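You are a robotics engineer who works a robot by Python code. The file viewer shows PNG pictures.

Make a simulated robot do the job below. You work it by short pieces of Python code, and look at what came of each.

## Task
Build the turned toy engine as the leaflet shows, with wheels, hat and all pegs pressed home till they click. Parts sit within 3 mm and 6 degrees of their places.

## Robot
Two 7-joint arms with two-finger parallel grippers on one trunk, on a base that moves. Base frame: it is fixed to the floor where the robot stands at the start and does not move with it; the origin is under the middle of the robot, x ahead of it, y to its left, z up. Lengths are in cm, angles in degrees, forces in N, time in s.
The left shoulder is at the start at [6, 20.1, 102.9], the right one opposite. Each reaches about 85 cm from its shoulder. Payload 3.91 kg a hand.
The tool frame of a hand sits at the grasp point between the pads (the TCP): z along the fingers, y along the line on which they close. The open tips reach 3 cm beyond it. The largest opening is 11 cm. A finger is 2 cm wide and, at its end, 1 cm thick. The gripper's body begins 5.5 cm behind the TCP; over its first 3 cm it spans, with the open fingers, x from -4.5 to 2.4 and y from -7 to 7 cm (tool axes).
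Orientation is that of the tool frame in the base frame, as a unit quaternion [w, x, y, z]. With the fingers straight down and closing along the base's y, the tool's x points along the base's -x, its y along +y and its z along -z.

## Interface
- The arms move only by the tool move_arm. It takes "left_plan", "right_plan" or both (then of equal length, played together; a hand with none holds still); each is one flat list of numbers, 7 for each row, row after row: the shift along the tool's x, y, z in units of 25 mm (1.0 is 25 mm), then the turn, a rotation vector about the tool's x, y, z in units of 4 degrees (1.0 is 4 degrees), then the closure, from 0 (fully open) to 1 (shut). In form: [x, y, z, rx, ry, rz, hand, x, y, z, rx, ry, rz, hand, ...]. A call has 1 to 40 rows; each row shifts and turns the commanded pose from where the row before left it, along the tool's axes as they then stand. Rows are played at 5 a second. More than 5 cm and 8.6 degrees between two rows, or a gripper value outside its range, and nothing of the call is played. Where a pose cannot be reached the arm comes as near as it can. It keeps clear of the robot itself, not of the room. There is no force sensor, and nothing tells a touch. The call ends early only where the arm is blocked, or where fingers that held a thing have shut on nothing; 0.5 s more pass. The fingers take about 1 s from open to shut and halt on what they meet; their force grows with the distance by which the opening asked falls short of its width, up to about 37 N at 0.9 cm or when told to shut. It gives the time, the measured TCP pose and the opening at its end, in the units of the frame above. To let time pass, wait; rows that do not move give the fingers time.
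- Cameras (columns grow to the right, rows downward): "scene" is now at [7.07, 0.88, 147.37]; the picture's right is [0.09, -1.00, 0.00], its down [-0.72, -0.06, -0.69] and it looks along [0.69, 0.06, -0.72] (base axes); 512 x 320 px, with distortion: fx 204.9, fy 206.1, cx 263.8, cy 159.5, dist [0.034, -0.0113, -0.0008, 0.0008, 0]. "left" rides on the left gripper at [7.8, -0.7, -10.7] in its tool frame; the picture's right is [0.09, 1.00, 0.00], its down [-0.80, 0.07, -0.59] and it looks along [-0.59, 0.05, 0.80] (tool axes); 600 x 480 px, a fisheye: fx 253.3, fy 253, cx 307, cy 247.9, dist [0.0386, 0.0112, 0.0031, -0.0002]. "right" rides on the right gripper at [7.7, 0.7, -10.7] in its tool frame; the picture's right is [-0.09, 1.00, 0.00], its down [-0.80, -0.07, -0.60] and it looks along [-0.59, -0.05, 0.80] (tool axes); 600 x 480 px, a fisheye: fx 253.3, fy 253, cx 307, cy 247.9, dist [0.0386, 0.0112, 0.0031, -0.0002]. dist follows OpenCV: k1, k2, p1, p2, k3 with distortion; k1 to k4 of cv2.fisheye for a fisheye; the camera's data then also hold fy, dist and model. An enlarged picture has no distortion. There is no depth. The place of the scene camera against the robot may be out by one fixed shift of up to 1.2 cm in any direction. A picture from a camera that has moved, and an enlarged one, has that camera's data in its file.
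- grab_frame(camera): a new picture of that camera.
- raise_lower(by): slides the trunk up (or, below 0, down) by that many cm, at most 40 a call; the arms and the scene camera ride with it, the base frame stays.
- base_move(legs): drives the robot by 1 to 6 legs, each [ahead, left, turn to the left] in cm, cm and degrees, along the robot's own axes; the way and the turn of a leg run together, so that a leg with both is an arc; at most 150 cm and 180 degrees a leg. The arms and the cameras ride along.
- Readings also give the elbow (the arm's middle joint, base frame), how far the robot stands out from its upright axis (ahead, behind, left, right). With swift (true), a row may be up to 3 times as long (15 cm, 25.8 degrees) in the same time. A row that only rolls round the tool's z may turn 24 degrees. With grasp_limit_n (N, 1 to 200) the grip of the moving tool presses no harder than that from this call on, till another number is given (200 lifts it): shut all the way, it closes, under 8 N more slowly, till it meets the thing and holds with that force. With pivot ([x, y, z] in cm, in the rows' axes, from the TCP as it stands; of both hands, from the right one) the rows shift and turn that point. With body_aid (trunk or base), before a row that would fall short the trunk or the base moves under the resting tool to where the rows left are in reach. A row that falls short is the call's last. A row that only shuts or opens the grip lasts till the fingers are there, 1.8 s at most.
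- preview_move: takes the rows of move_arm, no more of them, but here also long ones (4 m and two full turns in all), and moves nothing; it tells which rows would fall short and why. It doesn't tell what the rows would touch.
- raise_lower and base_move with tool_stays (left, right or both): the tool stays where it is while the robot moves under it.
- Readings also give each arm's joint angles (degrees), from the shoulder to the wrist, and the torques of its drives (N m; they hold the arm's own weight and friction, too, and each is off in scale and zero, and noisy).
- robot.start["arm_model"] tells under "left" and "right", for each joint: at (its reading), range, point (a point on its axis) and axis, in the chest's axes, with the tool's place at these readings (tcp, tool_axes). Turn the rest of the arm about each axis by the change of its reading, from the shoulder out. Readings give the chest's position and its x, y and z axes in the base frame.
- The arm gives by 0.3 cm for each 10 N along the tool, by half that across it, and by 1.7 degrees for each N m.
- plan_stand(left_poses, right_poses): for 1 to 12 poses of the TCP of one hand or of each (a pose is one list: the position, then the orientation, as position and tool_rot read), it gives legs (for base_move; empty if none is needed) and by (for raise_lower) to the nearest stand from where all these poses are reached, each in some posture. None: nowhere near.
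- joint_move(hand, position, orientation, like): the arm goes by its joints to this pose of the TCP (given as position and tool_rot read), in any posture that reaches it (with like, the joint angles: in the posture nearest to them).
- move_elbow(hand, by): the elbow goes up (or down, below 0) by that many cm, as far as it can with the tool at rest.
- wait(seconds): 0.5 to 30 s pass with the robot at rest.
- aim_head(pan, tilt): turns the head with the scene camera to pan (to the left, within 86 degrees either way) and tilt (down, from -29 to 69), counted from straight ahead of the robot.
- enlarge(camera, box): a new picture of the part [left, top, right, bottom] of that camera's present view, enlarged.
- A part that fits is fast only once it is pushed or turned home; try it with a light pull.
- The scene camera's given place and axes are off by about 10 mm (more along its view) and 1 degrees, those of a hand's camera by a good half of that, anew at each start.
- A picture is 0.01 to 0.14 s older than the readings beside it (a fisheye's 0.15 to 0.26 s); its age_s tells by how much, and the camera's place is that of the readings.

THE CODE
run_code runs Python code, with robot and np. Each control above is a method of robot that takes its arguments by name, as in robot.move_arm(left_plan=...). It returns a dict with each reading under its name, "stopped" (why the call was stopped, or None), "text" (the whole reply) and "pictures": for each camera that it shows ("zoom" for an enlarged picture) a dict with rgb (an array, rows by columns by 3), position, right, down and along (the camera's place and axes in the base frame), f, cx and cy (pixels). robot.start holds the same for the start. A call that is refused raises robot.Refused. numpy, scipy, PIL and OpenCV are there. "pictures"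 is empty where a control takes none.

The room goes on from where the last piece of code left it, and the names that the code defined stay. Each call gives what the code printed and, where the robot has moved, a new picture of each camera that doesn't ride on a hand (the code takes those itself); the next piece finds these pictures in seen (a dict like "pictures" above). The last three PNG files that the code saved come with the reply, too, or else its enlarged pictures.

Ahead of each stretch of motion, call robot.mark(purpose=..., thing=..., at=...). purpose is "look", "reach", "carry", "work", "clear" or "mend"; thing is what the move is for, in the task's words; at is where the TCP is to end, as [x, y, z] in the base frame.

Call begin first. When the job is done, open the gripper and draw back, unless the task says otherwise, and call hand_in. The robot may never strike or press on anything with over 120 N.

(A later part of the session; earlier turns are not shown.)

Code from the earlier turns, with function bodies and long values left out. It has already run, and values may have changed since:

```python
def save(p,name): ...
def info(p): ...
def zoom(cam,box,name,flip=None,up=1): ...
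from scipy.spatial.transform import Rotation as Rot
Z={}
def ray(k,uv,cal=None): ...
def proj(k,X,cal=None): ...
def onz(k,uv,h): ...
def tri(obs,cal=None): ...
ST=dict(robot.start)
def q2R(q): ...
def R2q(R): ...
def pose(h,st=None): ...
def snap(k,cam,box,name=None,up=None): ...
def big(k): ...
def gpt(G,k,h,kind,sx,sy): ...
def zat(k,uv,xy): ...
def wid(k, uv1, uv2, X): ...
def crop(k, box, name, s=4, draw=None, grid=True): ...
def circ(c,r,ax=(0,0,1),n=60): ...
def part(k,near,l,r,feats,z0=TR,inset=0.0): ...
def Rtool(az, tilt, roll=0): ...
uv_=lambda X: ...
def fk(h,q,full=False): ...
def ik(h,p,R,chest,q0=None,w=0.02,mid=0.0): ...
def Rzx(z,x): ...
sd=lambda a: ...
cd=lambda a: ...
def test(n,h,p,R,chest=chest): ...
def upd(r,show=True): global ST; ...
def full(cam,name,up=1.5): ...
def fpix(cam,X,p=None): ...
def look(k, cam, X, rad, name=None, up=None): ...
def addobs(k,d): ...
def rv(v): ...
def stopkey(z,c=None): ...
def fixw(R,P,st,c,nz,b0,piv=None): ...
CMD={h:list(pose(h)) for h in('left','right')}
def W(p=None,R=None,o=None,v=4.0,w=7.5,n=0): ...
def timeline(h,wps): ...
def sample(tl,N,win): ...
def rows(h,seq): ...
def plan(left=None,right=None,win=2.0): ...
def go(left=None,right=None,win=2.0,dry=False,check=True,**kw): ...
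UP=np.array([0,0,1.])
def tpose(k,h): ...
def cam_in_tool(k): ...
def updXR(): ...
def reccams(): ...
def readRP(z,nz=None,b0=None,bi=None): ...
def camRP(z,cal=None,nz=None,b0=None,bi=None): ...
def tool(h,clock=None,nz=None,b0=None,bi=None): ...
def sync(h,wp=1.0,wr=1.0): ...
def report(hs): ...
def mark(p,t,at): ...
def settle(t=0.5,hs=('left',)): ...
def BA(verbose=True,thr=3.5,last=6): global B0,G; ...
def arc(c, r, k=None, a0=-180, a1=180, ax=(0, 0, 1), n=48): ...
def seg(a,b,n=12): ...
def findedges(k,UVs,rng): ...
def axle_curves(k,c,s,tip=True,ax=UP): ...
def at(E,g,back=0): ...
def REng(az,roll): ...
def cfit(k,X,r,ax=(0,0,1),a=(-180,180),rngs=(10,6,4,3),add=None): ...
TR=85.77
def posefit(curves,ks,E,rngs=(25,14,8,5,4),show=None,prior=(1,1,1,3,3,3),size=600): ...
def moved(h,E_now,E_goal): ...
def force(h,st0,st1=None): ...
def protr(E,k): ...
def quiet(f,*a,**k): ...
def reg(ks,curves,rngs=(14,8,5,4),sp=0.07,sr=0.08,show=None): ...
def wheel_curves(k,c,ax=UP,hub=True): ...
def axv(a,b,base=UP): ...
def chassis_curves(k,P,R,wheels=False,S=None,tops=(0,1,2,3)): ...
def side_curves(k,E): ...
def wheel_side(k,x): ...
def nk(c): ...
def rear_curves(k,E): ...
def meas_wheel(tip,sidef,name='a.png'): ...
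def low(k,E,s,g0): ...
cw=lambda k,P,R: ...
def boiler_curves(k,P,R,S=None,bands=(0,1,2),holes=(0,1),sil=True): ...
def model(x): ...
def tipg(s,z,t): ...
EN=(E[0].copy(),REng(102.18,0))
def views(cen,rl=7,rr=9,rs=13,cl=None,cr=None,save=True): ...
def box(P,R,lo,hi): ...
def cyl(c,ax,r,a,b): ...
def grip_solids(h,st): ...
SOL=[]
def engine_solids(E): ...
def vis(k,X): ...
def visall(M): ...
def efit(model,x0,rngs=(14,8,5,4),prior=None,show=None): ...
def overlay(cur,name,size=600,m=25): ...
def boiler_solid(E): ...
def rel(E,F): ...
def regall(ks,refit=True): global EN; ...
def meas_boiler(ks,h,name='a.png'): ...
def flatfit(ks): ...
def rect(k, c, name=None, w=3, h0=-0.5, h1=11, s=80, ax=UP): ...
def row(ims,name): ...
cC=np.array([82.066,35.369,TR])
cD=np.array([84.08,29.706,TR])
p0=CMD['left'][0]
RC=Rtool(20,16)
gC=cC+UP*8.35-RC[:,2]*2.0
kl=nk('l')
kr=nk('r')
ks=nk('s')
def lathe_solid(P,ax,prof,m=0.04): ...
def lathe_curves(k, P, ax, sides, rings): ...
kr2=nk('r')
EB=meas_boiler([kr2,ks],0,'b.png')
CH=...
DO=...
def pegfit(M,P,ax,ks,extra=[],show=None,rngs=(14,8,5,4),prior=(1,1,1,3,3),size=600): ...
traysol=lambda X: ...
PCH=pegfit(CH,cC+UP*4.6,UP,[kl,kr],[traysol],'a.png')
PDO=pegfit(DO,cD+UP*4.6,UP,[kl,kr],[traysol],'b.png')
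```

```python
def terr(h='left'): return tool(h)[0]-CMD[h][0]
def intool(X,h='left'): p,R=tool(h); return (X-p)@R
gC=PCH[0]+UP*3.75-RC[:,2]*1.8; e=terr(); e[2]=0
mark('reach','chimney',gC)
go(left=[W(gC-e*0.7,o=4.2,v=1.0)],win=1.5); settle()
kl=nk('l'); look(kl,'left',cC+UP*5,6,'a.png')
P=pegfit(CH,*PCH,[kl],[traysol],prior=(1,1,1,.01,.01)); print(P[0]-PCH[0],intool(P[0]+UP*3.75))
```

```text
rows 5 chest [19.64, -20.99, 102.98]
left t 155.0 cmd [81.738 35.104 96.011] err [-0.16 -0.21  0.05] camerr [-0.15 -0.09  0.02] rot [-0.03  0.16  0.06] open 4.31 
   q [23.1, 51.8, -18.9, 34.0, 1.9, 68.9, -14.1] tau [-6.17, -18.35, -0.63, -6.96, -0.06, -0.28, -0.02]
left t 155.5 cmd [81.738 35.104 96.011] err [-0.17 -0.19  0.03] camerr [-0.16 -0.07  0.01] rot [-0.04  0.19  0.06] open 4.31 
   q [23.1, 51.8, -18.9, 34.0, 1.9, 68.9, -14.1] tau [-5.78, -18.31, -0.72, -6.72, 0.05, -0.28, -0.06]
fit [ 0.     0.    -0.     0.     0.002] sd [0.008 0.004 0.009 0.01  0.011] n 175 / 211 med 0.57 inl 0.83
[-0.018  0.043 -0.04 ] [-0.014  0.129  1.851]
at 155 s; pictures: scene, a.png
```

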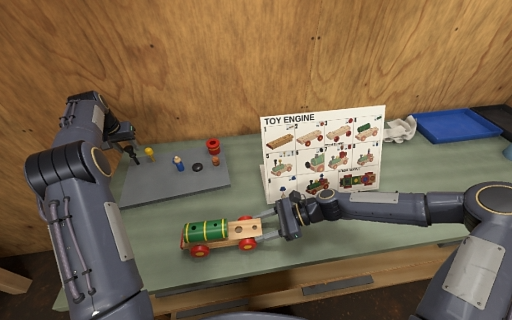

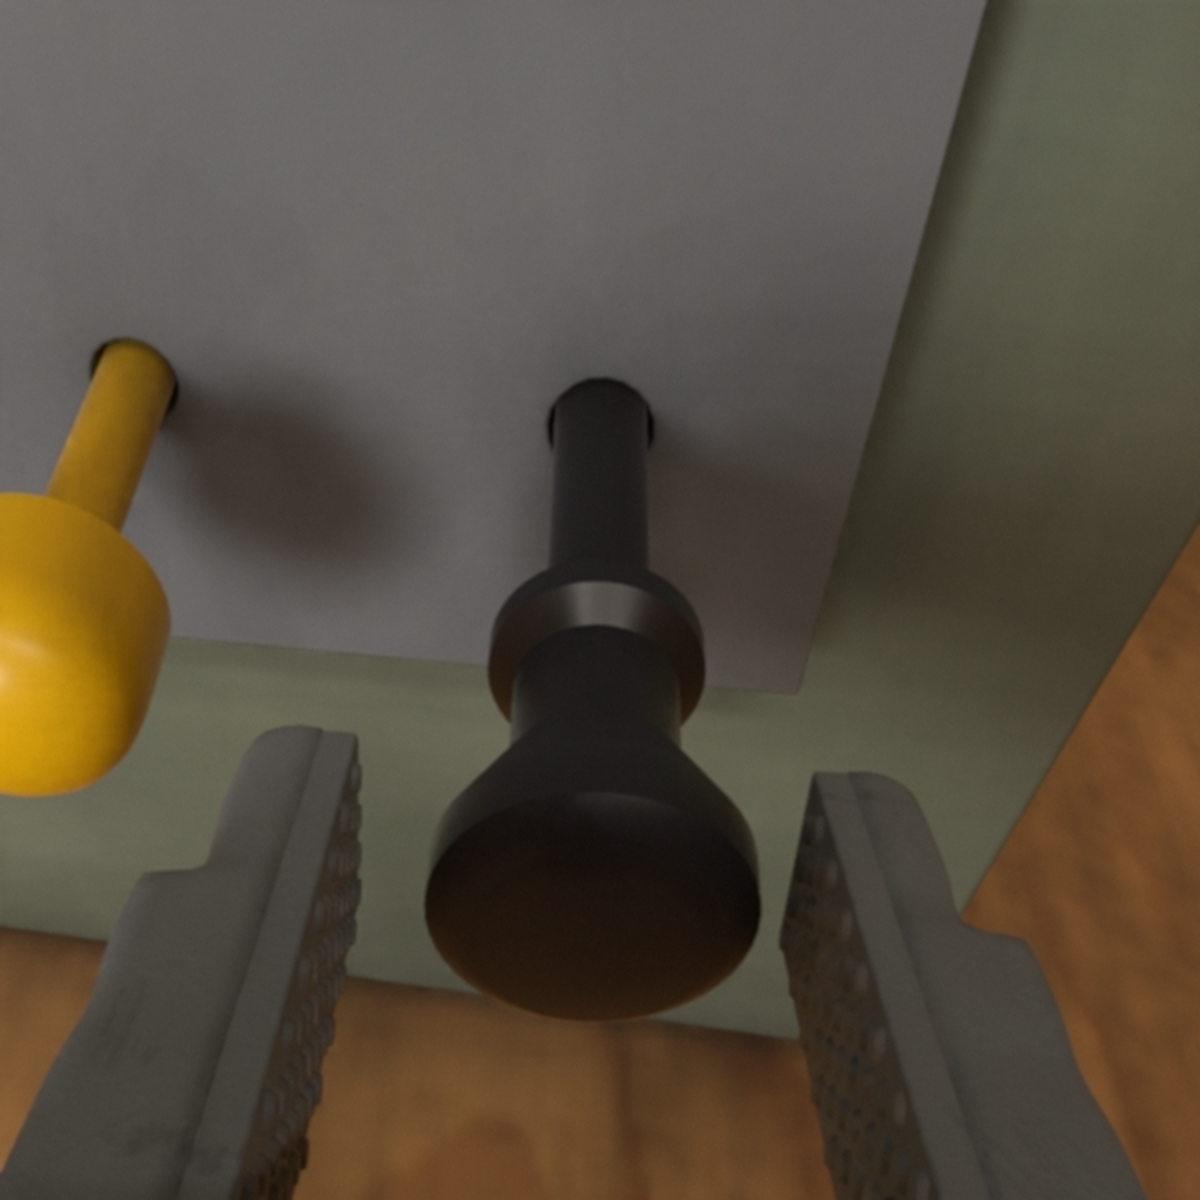

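```python
go(left=[W(CMD['left'][0]+RC[:,1]*0.17,o=3.7,n=1),W(o=0,n=1)],win=0.9)
kl=nk('l'); look(kl,'left',cC+UP*5,6,'a.png')
P=pegfit(CH,*PCH,[kl],[traysol]); print(P,intool(P[0]+P[1]*3.75))
RI=Rtool(12.4,16); hC=EB[0]+EB[1]@[2.9,0,4.8]
pI=hC+UP*3.75-RI[:,2]*1.85
test('in','left',pI,RI); test('hov','left',pI+UP*8,RI)
p0=CMD['left'][0]
wp=[W(p0+UP*3.2,v=1.0),W(p0+[-3,-3,5.5],v=3),W(pI+[1.5,2,8.2],RI),W(pI+UP*7.4,v=1.3)]
s=go(left=wp,dry=True)
```

```text
rows 3 chest [19.64, -20.99, 102.98]
left t 156.9 cmd [81.68  35.263 96.011] err [-0.21 -0.05  0.02] camerr [-0.2  -0.07 -0.1 ] rot [-0.08 -0.19  0.1 ] open 3.02 
   q [23.5, 51.5, -18.6, 34.4, 2.2, 68.4, -14.5] tau [-5.95, -18.58, -0.54, -6.57, -0.13, -0.41, 0.0]
fit [ 0.     0.001 -0.    -0.003  0.003] sd [0.008 0.004 0.011 0.058 0.073] n 169 / 211 med 0.89 inl 0.79
(array([81.986, 35.383, 90.433]), array([-0.007, -0.006,  1.   ])) [-0.011 -0.006  1.801]
in                     [ -7.  -5.   5. 131. -35.  48.  44.] err 0.00 marg 21 [ 22.  11. 135.]
hov                    [  6. -12.  21. 120. -25.  63.  35.] err 0.00 marg 32 [ 19.  10. 134.]
rows 19 every row is in reach
at 157 s; pictures: scene, a.png
```

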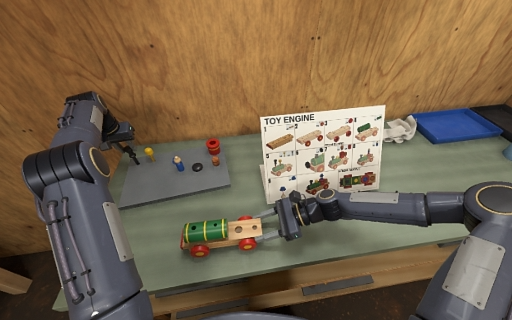

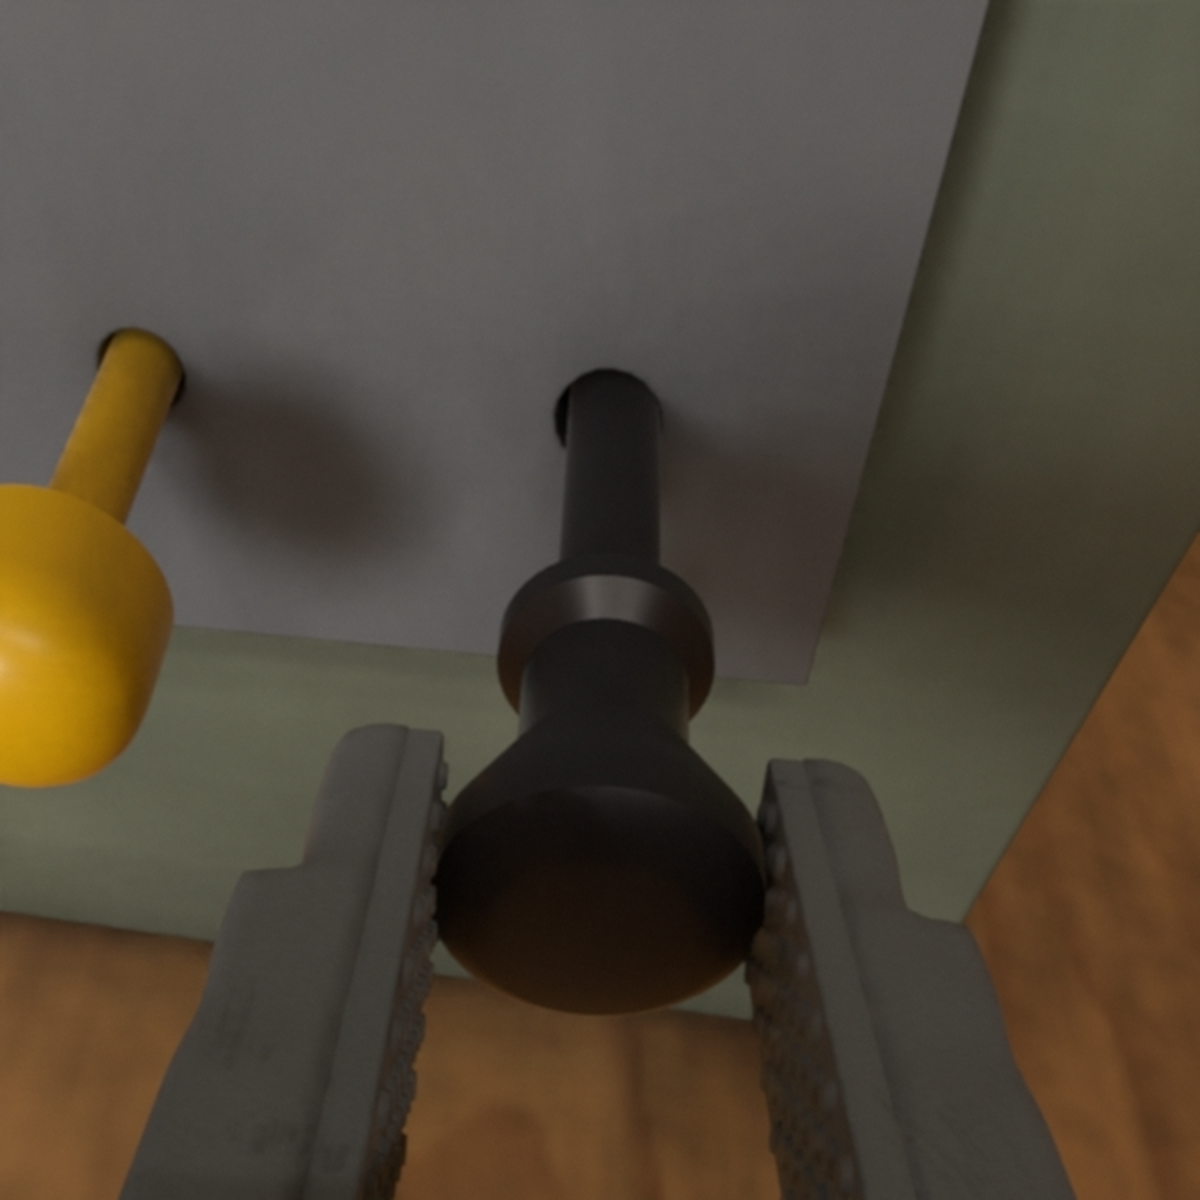

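```python
GCH=(intool(P[0]),P[1]@tool('left')[1])
mark('carry','chimney',pI)
go(left=wp); settle()
kl,kr,ks=views([5,0,10],rl=9,cr=[2,0,9],rr=11)
```

```text
rows 19 chest [19.56, -21.17, 102.95]
left t 161.7 cmd [ 52.676   1.084 106.852] err [-0.15 -0.02 -0.01] camerr [-0.1  -0.05  0.01] rot [ 0.24  0.05 -0.13] open 3.02 
   q [-23.6, -11.5, -3.9, 121.5, -31.1, 65.6, 41.5] tau [-0.78, -1.35, 1.19, -6.09, -0.26, -0.35, -0.09]
left t 162.2 cmd [ 52.676   1.084 106.852] err [-0.15 -0.01 -0.01] camerr [-0.1  -0.04  0.03] rot [ 0.24  0.04 -0.11] open 3.02 
   q [-23.6, -11.5, -3.9, 121.5, -31.1, 65.6, 41.5] tau [-1.37, -0.84, 1.46, -6.2, -0.23, -0.25, 0.0]
l153 r154 s155
at 162 s; pictures: scene, a.png, b.png, c.png
```

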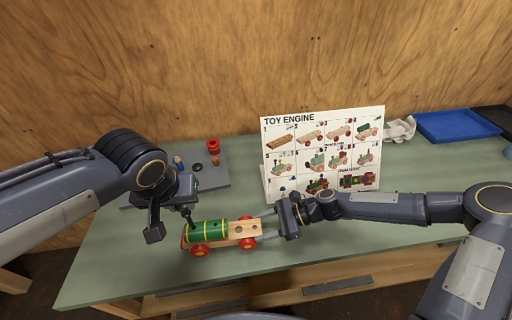

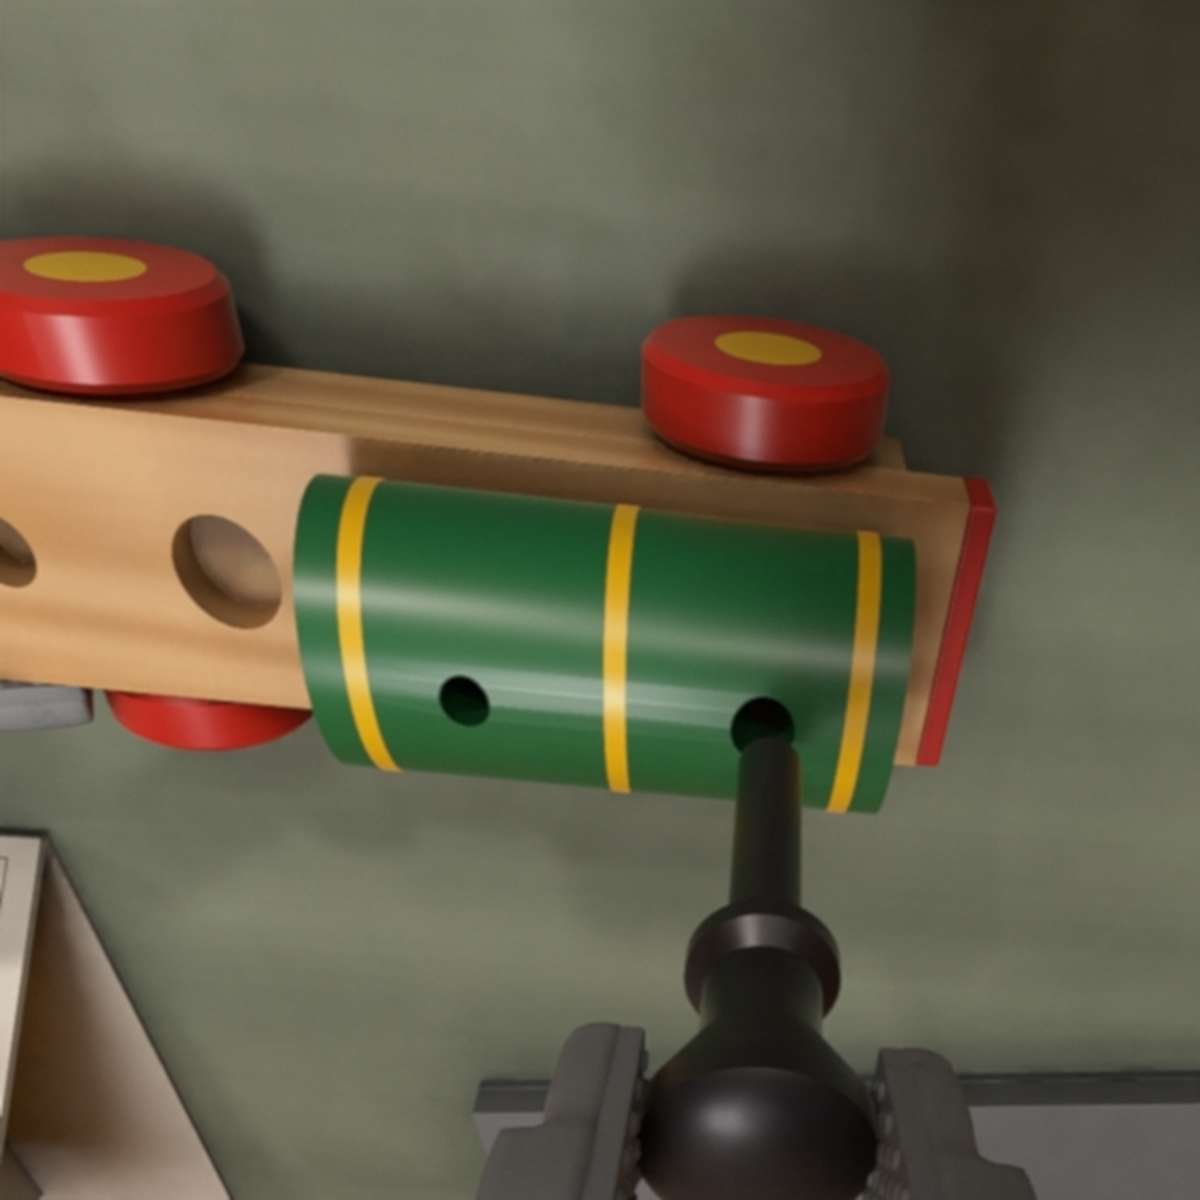

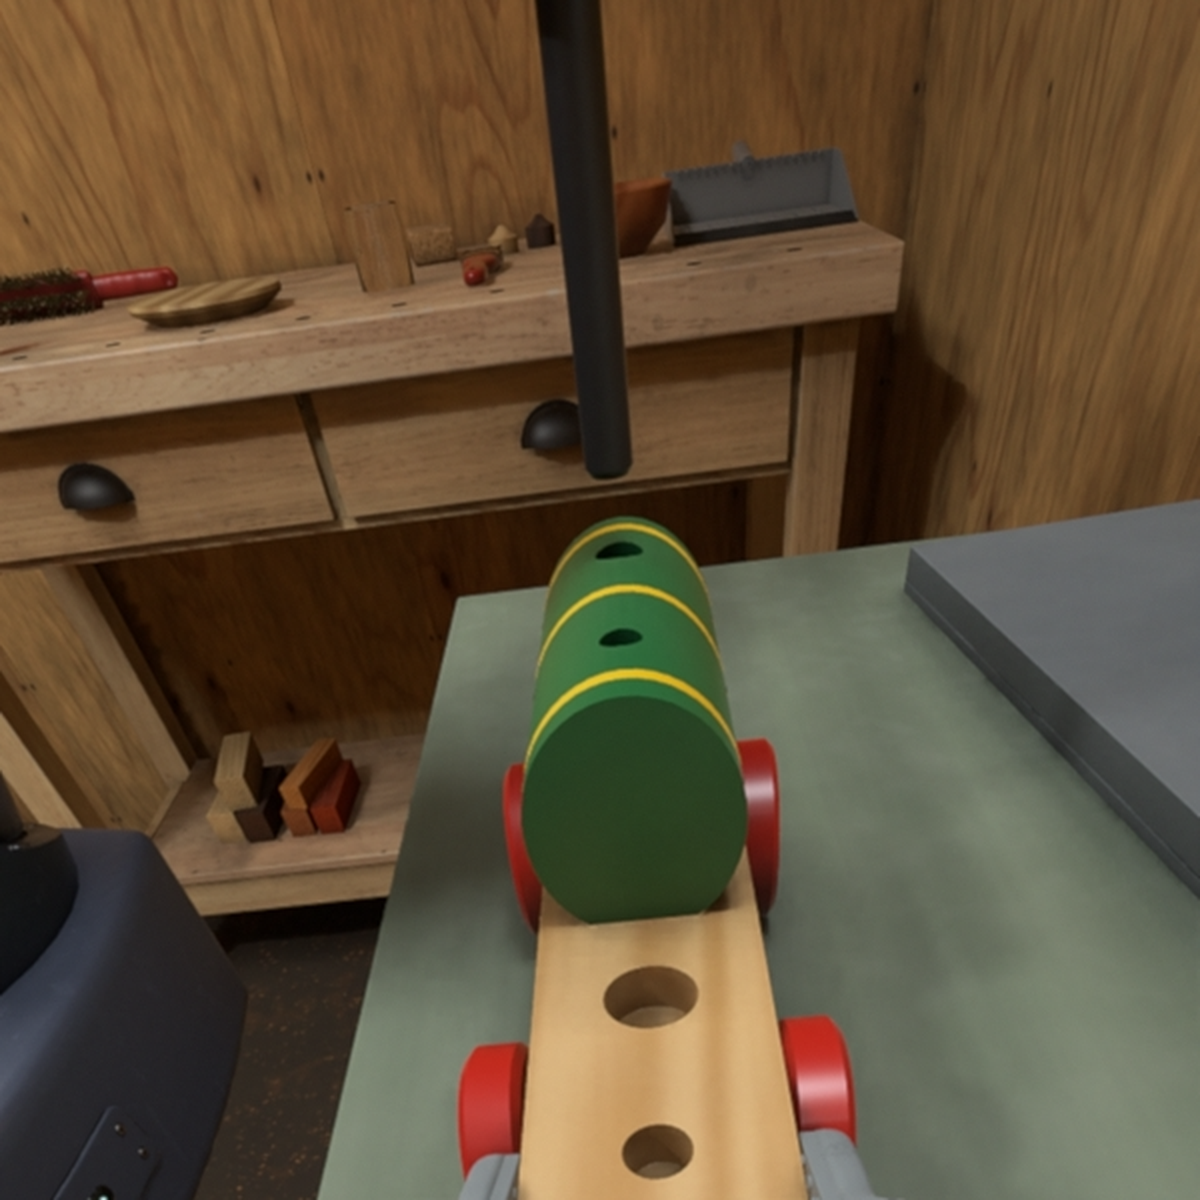

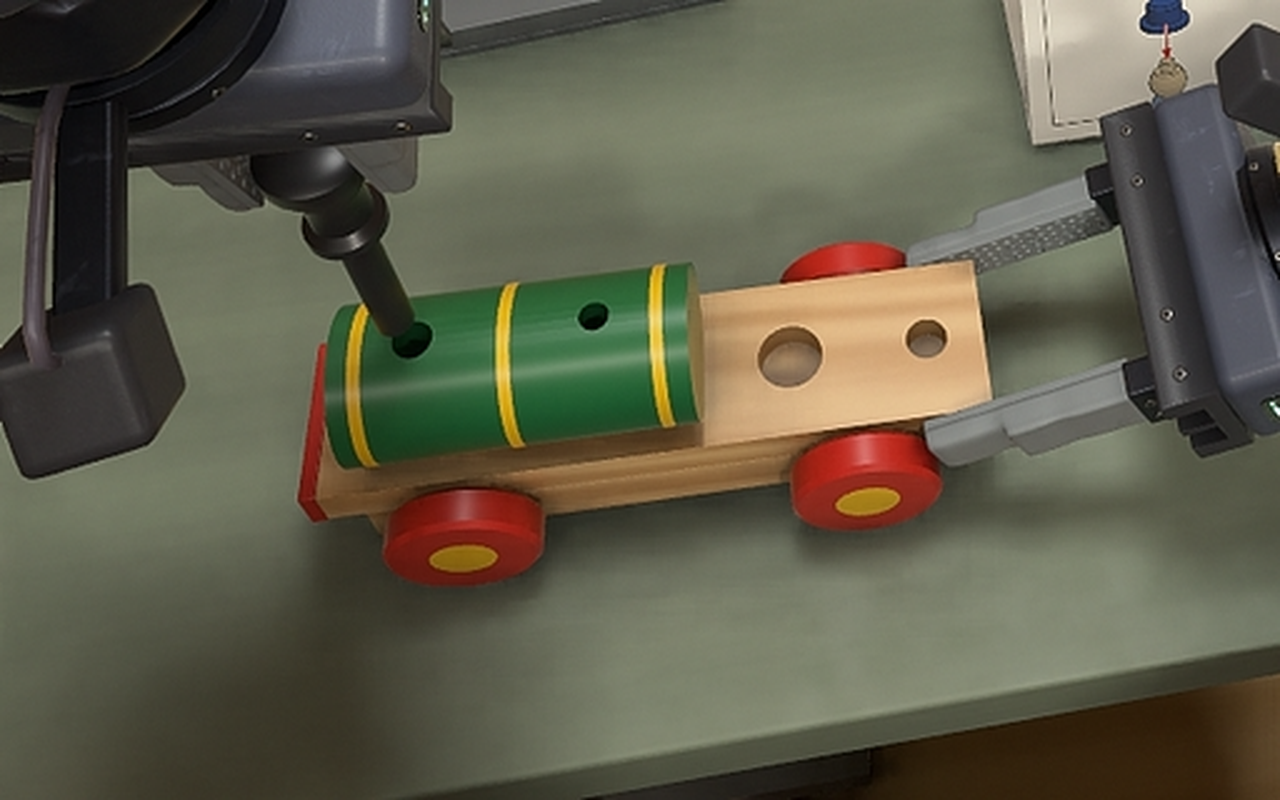

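```python
def inE(P): return (P[0]-EN[0])@EN[1], P[1]@EN[1]
def held(G,h='left'): p,R=tool(h); return p+R@G[0],R@G[1]
def meas_peg(M,P0,ks,extra=[],show='a.png',refit=True):
    global EN,EB
    SOL[:]=engine_solids(EN)+[boiler_solid(EB),lathe_solid(*P0,M['prof'],-0.1)]+extra
    if refit:
        E=quiet(posefit,cw,ks,EN,rngs=(16,10,6,4)); EB=(E[0]+E[1]@EN[1].T@(EB[0]-EN[0]),E[1]@EN[1].T@EB[1]); print('engine moved',*rel(EN,E)); EN=E
        for k in ks: quiet(reg,k,lambda k:cw(k,*EN),rngs=(12,8,5,4))
        EB=quiet(posefit,boiler_curves,ks,EB,rngs=(12,8,5,4)); print('boiler',*rel(EN,EB))
    for k in ks: reg(k,lambda k:cw(k,*EN)+boiler_curves(k,*EB),rngs=(10,6,4))
    P=pegfit(M,*P0,ks,engine_solids(EN)+[boiler_solid(EB)]+extra)
    o,a=inE(P); print('peg in engine',o,'lean',np.degrees(a[:2]),'vs expected',P[0]-P0[0])
    if show: overlay(sum([boiler_curves(k,*EB)+lathe_curves(k,*P,M['sides'],M['rings']) for k in ks],[]),show)
    return P
P=meas_peg(CH,held(GCH),[kl,kr,ks]); o,a=inE(P); print('tip',o-6*a,'hole',(EB[0]+EB[1]@[2.9,0,4.8]-EN[0])@EN[1])
row([rect(k,P[0],w=1.5,h0=-8,h1=1,s=100,ax=P[1]) for k in(kl,kr,ks)],'b.png')
```

```text
engine moved [-0.069  0.002  0.007] [ 0.022  0.154 -0.16 ]
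boiler [4.291 0.11  3.82 ] [ 0.731 -0.279 -0.033]
reg ['l153'] fit [-0.007 -0.002 -0.015  0.003 -0.003  0.066] sd [0.009 0.009 0.009 0.017 0.018 0.025] n 387 / 546 med 0.52 inl 0.95
reg ['r154'] fit [-0.018 -0.008 -0.001 -0.026 -0.001 -0.003] sd [0.007 0.01  0.014 0.037 0.02  0.018] n 367 / 492 med 0.94 inl 0.92
reg ['s155'] fit [ 0.001 -0.018  0.067 -0.007  0.007 -0.002] sd [0.015 0.025 0.024 0.022 0.015 0.017] n 437 / 566 med 0.48 inl 0.98
fit [ 0.001  0.001 -0.003  0.026 -0.028] sd [0.007 0.004 0.015 0.071 0.112] n 383 / 633 med 0.62 inl 0.92
peg in engine [ 7.24   0.099 15.983] lean [-0.777 -0.189] vs expected [ 0.033  0.023 -0.122]
tip [7.321 0.119 9.984] hole [7.168 0.047 8.634]
at 162 s; pictures: a.png, b.png
```

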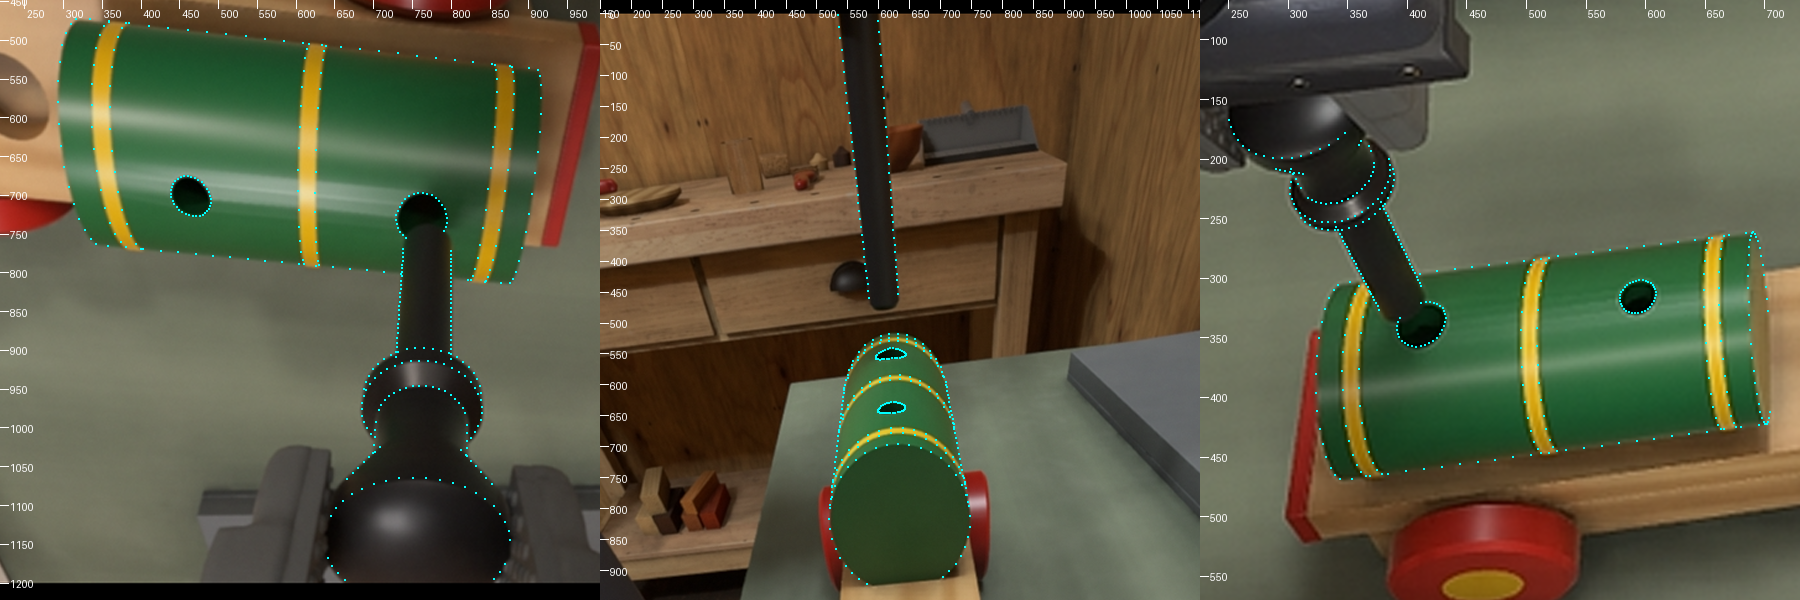

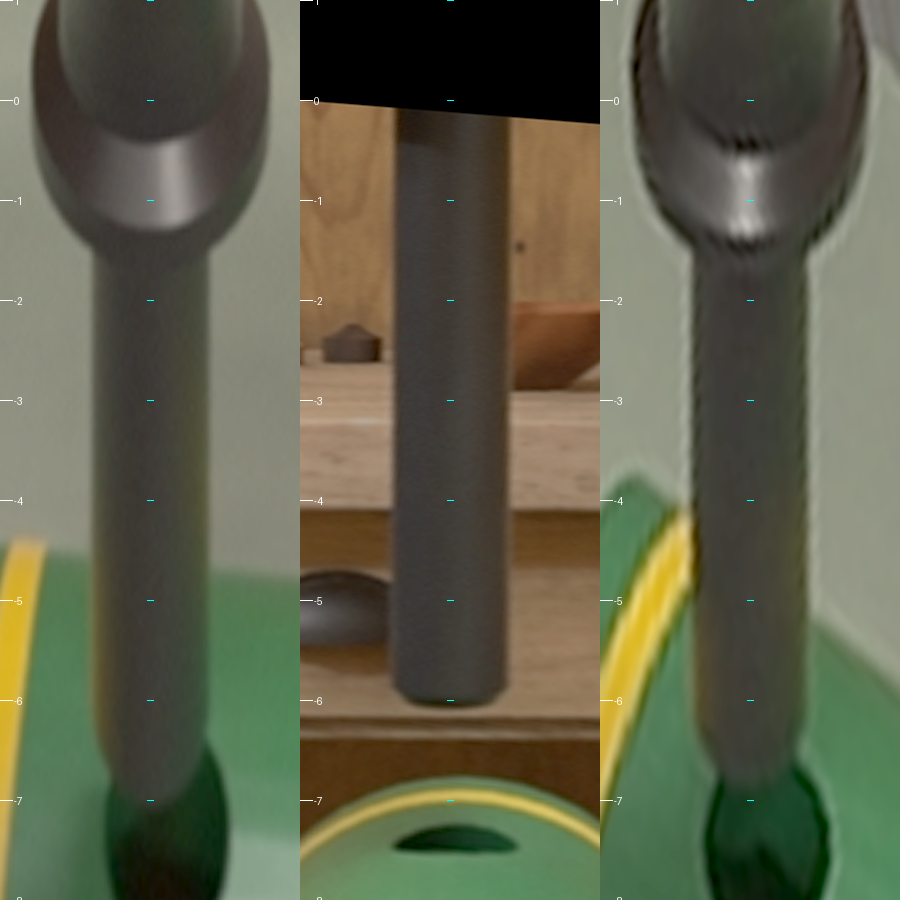

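```python
def pegto(P,s,y,z,ax=None,h='left'):
    ax=EN[1][:,2] if ax is None else ax
    w=np.cross(P[1],ax); D=Rot.from_rotvec(w/max(1e-9,np.linalg.norm(w))*np.arctan2(np.linalg.norm(w),P[1]@ax)).as_matrix(); p,R=CMD[h]
    return EN[0]+EN[1]@np.array([s,y,z])+D@(p-P[0]),D@R
def gof(P,h='left'): p,R=tool(h); return (P[0]-p)@R,P[1]@R
GCH=gof(P)
go(left=[W(*pegto(P,7.2,0.05,14.85),v=0.6)],win=1.5); settle()
kl,kr,ks=views([5,0,10],rl=9,cr=[2,0,9],rr=11,save=False)
P=meas_peg(CH,held(GCH),[kl,kr,ks]); o,a=inE(P); print('tip',o-6*a,'hole',(EB[0]+EB[1]@[2.9,0,4.8]-EN[0])@EN[1])
```

```text
rows 4 chest [19.55, -21.17, 102.95]
left t 163.3 cmd [ 52.705   1.123 105.718] err [-0.09  0.05 -0.24] camerr [-0.09  0.02 -0.1 ] rot [-0.07 -0.02  0.05] open 3.02 
   q [-23.0, -11.6, -4.9, 123.6, -31.1, 62.2, 41.3] tau [-0.9, -1.39, 1.4, -6.1, -0.27, -0.34, -0.01]
left t 163.8 cmd [ 52.705   1.123 105.718] err [-0.07  0.04 -0.19] camerr [-0.09  0.02 -0.05] rot [-0.07 -0.03  0.04] open 3.02 
   q [-23.0, -11.6, -4.9, 123.5, -31.1, 62.3, 41.3] tau [-1.01, -1.28, 1.23, -6.33, -0.19, -0.23, -0.09]
l156 r157 s158
engine moved [ 0.017 -0.05   0.009] [-0.646 -0.126  0.05 ]
boiler [4.3   0.074 3.795] [ 0.646 -0.099 -0.038]
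reg ['l156'] fit [-0.263 -0.007 -0.159  0.076 -0.565 -0.111] sd [0.024 0.015 0.014 0.033 0.055 0.023] n 388 / 546 med 0.53 inl 0.94
reg ['r157'] fit [ 0.     0.005  0.    -0.017 -0.007  0.003] sd [0.007 0.009 0.012 0.031 0.023 0.016] n 356 / 492 med 0.89 inl 0.92
reg ['s158'] fit [-0.01  -0.005  0.048 -0.004 -0.019  0.008] sd [0.026 0.015 0.028 0.015 0.026 0.018] n 430 / 566 med 0.48 inl 0.95
fit [ 0.001 -0.    -0.     0.008 -0.005] sd [0.004 0.003 0.002 0.049 0.047] n 460 / 633 med 1.00 inl 0.75
peg in engine [ 7.243 -0.014 14.734] lean [0.528 0.041] vs expected [-0.09  -0.007 -0.033]
tip [ 7.188 -0.018  8.735] hole [7.192 0.018 8.6  ]
at 164 s; pictures: scene, a.png
```

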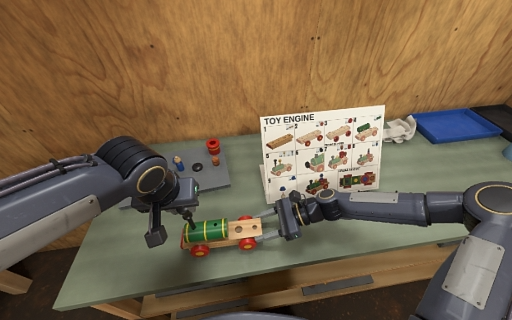

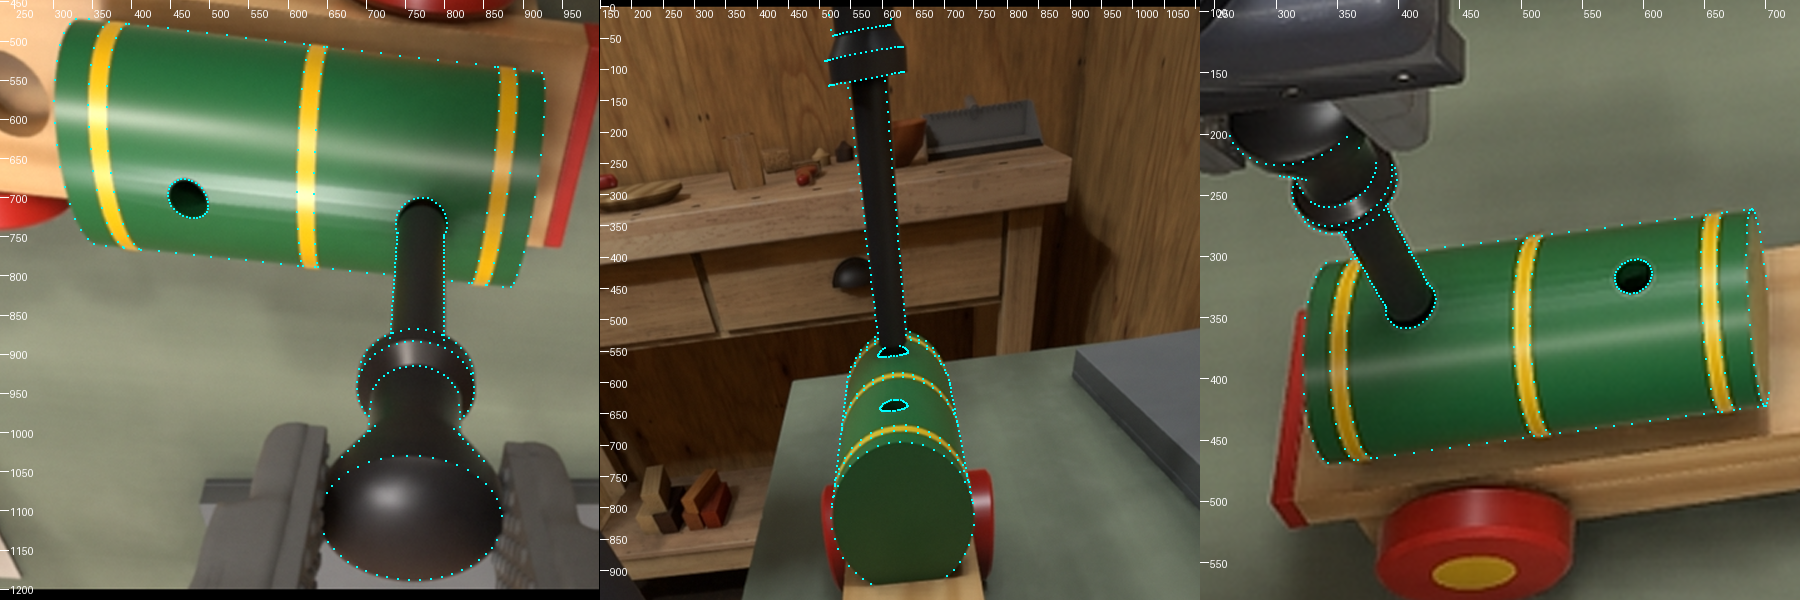

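```python
st0=dict(ST)
P=(P[0],EN[1][:,2])
mark('carry','chimney',pegto(P,7.3,0,8.6)[0])
go(left=[W(*pegto(P,7.25,0.01,13.3),v=0.5),W(*pegto(P,7.32,0.0,10.2),v=0.9),W(*pegto(P,7.32,0,9.25),v=0.4)],win=1.5); settle(); print(force('left',st0))
kl,kr,ks=views([5,0,8],rl=8,cr=[2,0,9],rr=11,save=False)
P=meas_peg(CH,held(GCH),[kl,kr,ks])
```

```text
rows 11 chest [19.56, -21.17, 102.95]
left t 166.3 cmd [ 52.767   1.208 100.234] err [-0.17  0.05 -0.  ] camerr [-0.05  0.04  0.03] rot [ 0.02  0.01 -0.04] open 3.02 
   q [-20.3, -7.5, -7.3, 130.6, -34.9, 50.5, 43.9] tau [-0.94, -1.05, 1.18, -5.44, -0.28, -0.36, 0.04]
left t 166.8 cmd [ 52.767   1.208 100.234] err [-0.17  0.05 -0.01] camerr [-0.07  0.04  0.02] rot [ 0.03  0.02 -0.05] open 3.02 
   q [-20.3, -7.5, -7.3, 130.6, -34.9, 50.5, 43.9] tau [-1.14, -1.72, 1.23, -5.95, -0.19, -0.2, -0.04]
[-0.3 -0.  -0.1]
l159 r160 s161
engine moved [ 0.024 -0.015 -0.014] [ 0.007 -0.108 -0.098]
boiler [4.378 0.068 3.79 ] [ 0.517 -0.057 -0.171]
reg ['l159'] fit [-0.258  0.01  -0.099  0.039 -0.653 -0.172] sd [0.016 0.013 0.01  0.034 0.048 0.025] n 341 / 546 med 0.51 inl 0.96
reg ['r160'] fit [-0.005  0.007  0.002 -0.053 -0.007  0.003] sd [0.007 0.009 0.014 0.035 0.023 0.017] n 343 / 492 med 0.93 inl 0.93
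reg ['s161'] fit [-0.012  0.003  0.006  0.021 -0.028 -0.014] sd [0.03  0.018 0.017 0.02  0.026 0.026] n 392 / 566 med 0.47 inl 0.95
fit [ 0.    -0.001 -0.     0.04   0.001] sd [0.005 0.005 0.003 0.116 0.076] n 340 / 633 med 0.94 inl 0.86
peg in engine [ 7.336 -0.004  9.384] lean [ 0.587 -0.266] vs expected [-0.087 -0.009  0.032]
at 167 s; pictures: scene, a.png
```

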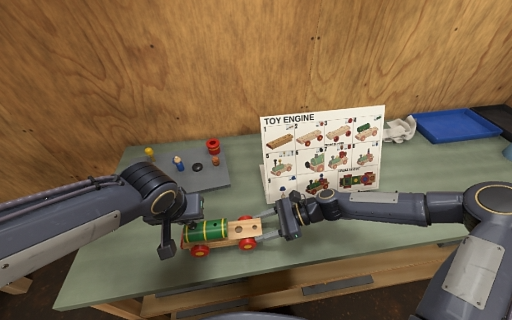

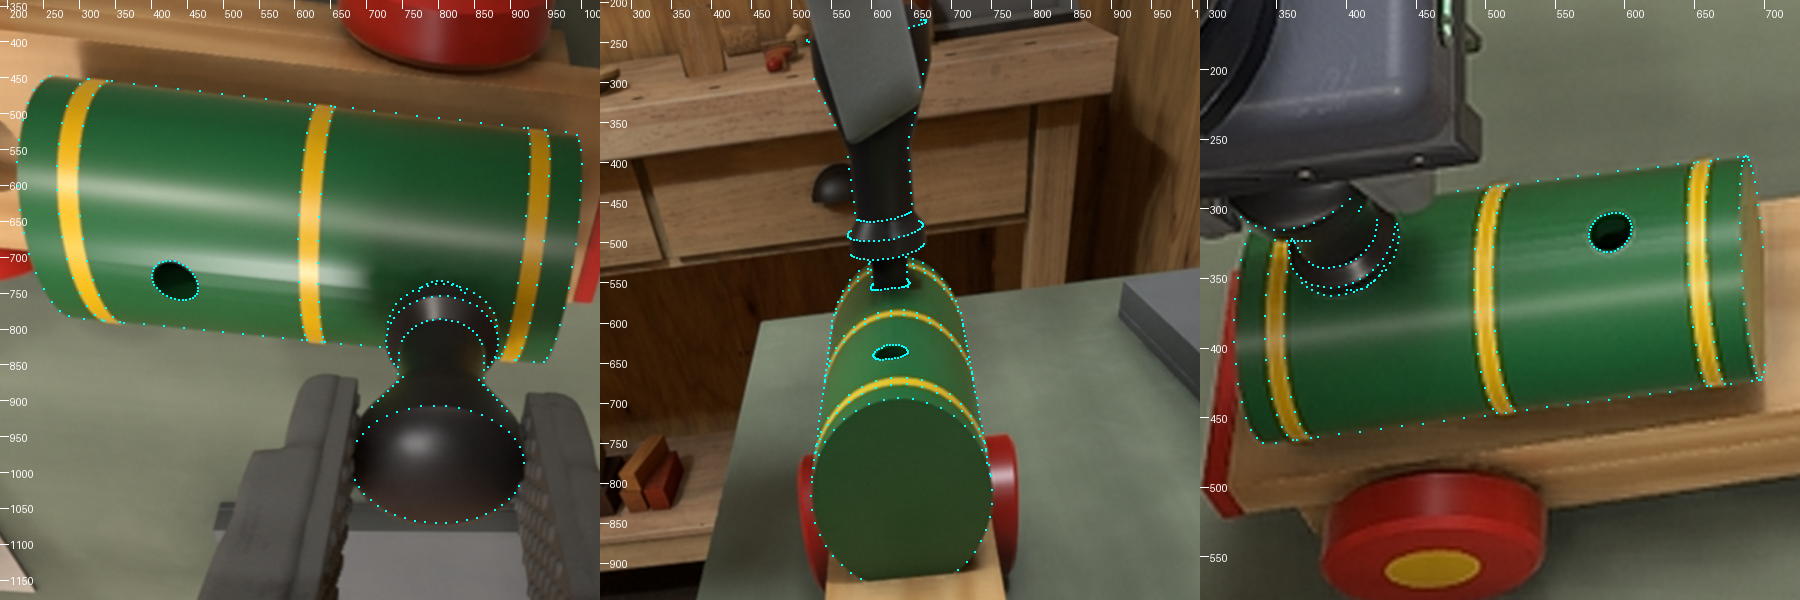

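```python
st0=dict(ST); GCH=gof(P)
pS=CMD['left'][0]-UP*0.78; fw=np.array([cd(12.4),sd(12.4),0]); dn=-UP*cd(6)+fw*sd(6)
mark('work','chimney',pS)
go(left=[W(pS,v=0.4),W(pS+dn*1.6,v=0.45)],win=1.0); print(force('left',st0))
kl,kr,ks=views([5,0,8],rl=8,cr=[2,0,9],rr=11,save=False)
P=meas_peg(CH,(EN[0]+EN[1]@[7.3,0,8.6],EN[1][:,2]),[kl,kr,ks]); print('slip',gof(P)[0]-GCH[0]); report(['right'])
```

```text
rows 7 chest [19.43, -21.11, 103.01]
left t 168.7 cmd [52.931  1.244 97.862] err [-0.18 -0.01  1.19] camerr [-0.24 -0.05  1.17] rot [-0.04 -1.02 -0.05] open 3.03 
   q [-19.3, -6.2, -7.8, 132.3, -36.8, 46.5, 45.3] tau [1.1, 5.89, -1.9, 2.75, 0.53, 0.61, 0.03]
[  3.7  -0.7 -32.6]
l162 r163 s164
engine moved [-0.027  0.165 -0.144] [2.022 0.282 0.184]
boiler [4.351 0.071 3.83 ] [-0.431 -0.16  -0.218]
reg ['l162'] fit [ 0.242 -0.058  0.209 -0.099  0.729  0.372] sd [0.016 0.015 0.01  0.039 0.051 0.038] n 313 / 546 med 0.52 inl 0.94
reg ['r163'] fit [ 0.008  0.059 -0.076  0.003  0.001  0.215] sd [0.01  0.011 0.009 0.02  0.02  0.032] n 285 / 492 med 0.88 inl 0.91
reg ['s164'] fit [ 1.226 -0.263  0.397 -0.     1.06   0.563] sd [0.101 0.028 0.049 0.019 0.094 0.038] n 378 / 566 med 0.43 inl 0.95
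fit [-0.002 -0.001  0.     0.058 -0.046] sd [0.006 0.005 0.005 0.129 0.124] n 330 / 633 med 0.93 inl 0.86
peg in engine [7.26  0.064 8.681] lean [-0.563  0.217] vs expected [ 0.058 -0.011 -0.101]
slip [ 0.057  0.048 -0.323]
right t 168.7 cmd [ 57.39  -17.593  88.986] err [-0.07 -0.08  0.09] camerr [ 0.04 -0.08  0.01] rot [-0.19  0.24  0.09] open 5.6 
   q [29.5, 61.2, 43.7, 111.0, 16.9, 32.6, 65.4] tau [-4.23, -12.64, 4.17, 0.27, -0.1, 0.52, -0.21]
at 169 s; pictures: scene, a.png
```

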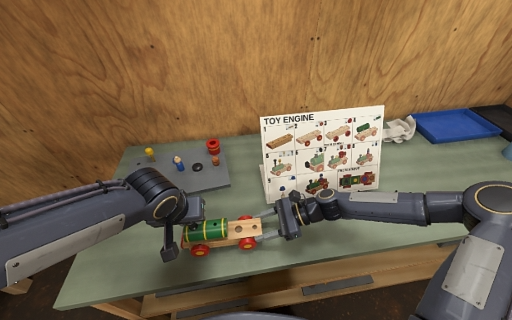

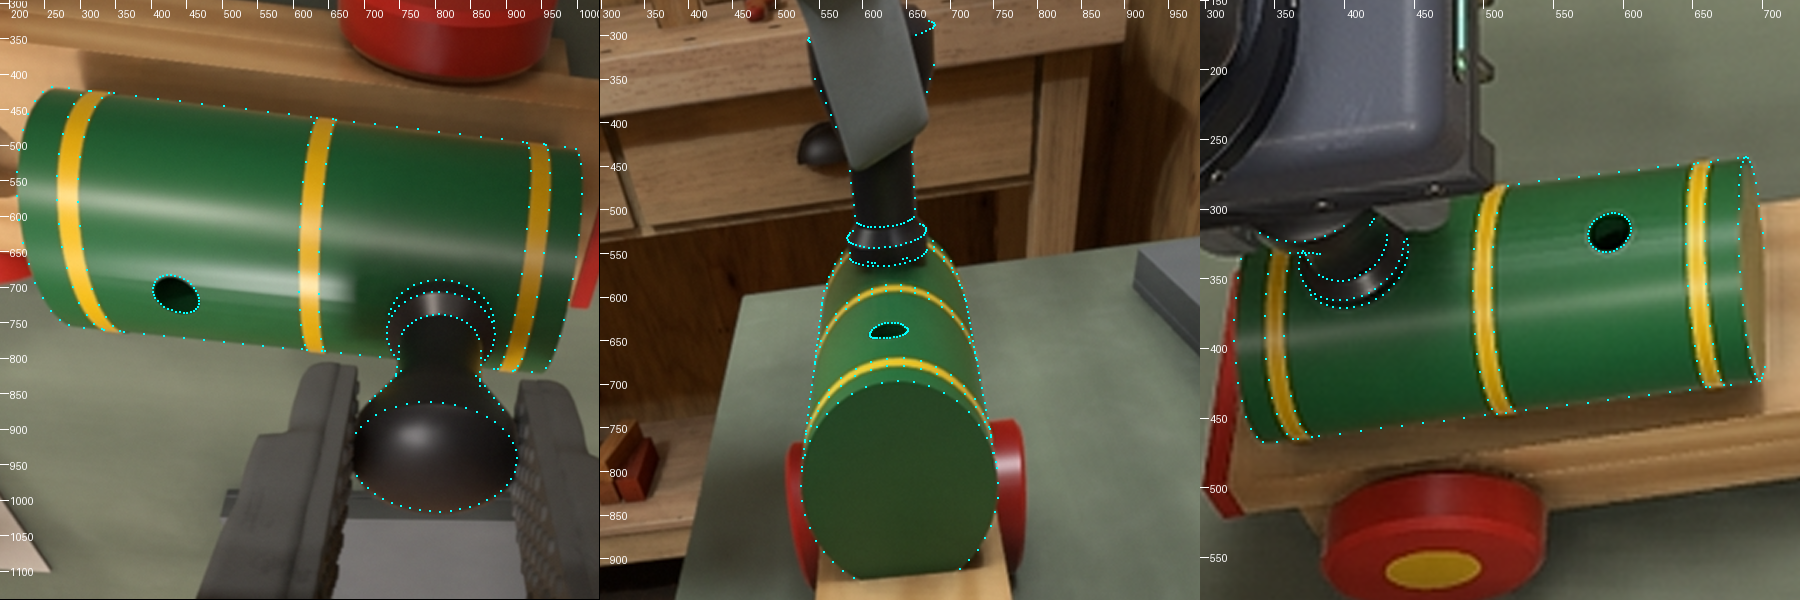

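```python
pS2=pS-UP*0.33
mark('work','chimney',pS2+UP*0.55)
go(left=[W(pS2,v=0.7),W(pS2+UP*0.55,v=0.3)],win=1.0); settle(); print(force('left',st0))
EN=(np.array([54.85,-5.84,85.31]),Rot.from_euler('z',102.4,degrees=True).as_matrix()); EB=(EN[0]+EN[1]@[4.37,0.06,3.8],EN[1])
kl,kr,ks=views([5,0,8],rl=8,cr=[2,0,9],rr=11,save=False)
P=meas_peg(CH,(EN[0]+EN[1]@[7.3,0,9.0],EN[1][:,2]),[kl,kr,ks]); print('slip',gof(P)[0]-GCH[0]); report(['right'])
look(nk('r'),'right',EN[0]+EN[1]@[7.3,0,9],3.5,'b.png');
```

```text
rows 5 chest [19.56, -20.97, 103.03]
left t 170.1 cmd [52.767  1.208 99.674] err [-0.14 -0.03 -0.49] camerr [-0.02 -0.06 -0.27] rot [ 0.38 -0.07  0.21] open 3.03 
   q [-19.8, -6.4, -7.0, 131.7, -36.2, 48.9, 45.6] tau [-1.96, -3.3, 1.59, -7.94, -0.29, -0.26, -0.17]
left t 170.6 cmd [52.767  1.208 99.674] err [-0.12 -0.01 -0.47] camerr [ 0.01 -0.04 -0.25] rot [ 0.42 -0.03  0.14] open 3.03 
   q [-19.7, -6.4, -7.0, 131.6, -36.2, 48.9, 45.5] tau [-1.88, -3.69, 1.49, -7.99, -0.54, -0.35, 0.0]
[-0.2  1.1  7.2]
l165 r166 s167
engine moved [ 0.096 -0.112  0.239] [-0.803 -0.301 -0.13 ]
boiler [4.358 0.085 3.818] [ 0.632 -0.201 -0.128]
reg ['l165'] fit [-0.154  0.008 -0.025  0.001 -0.372 -0.084] sd [0.016 0.008 0.011 0.017 0.049 0.031] n 300 / 546 med 0.50 inl 0.95
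reg ['r166'] fit [-0.01   0.031 -0.041 -0.003 -0.003 -0.002] sd [0.007 0.011 0.009 0.02  0.02  0.017] n 330 / 492 med 0.97 inl 0.88
reg ['s167'] fit [-0.002  0.005  0.009  0.009 -0.112  0.008] sd [0.017 0.016 0.019 0.016 0.017 0.02 ] n 362 / 566 med 0.48 inl 0.98
fit [-0.001 -0.    -0.     0.031 -0.017] sd [0.005 0.005 0.004 0.12  0.079] n 319 / 633 med 0.95 inl 0.86
peg in engine [7.273 0.025 8.662] lean [-0.219 -0.131] vs expected [-0.022  0.019 -0.062]
slip [-0.056  0.04  -0.352]
right t 170.6 cmd [ 57.39  -17.593  88.986] err [-0.08  0.08  0.19] camerr [0.09 0.07 0.2 ] rot [0.49 0.12 0.16] open 5.6 
   q [30.0, 61.6, 44.2, 111.1, 16.8, 32.8, 64.7] tau [-3.61, -12.89, 3.68, -1.01, 0.03, -0.26, 0.04]
at 171 s; pictures: scene, a.png, b.png
```

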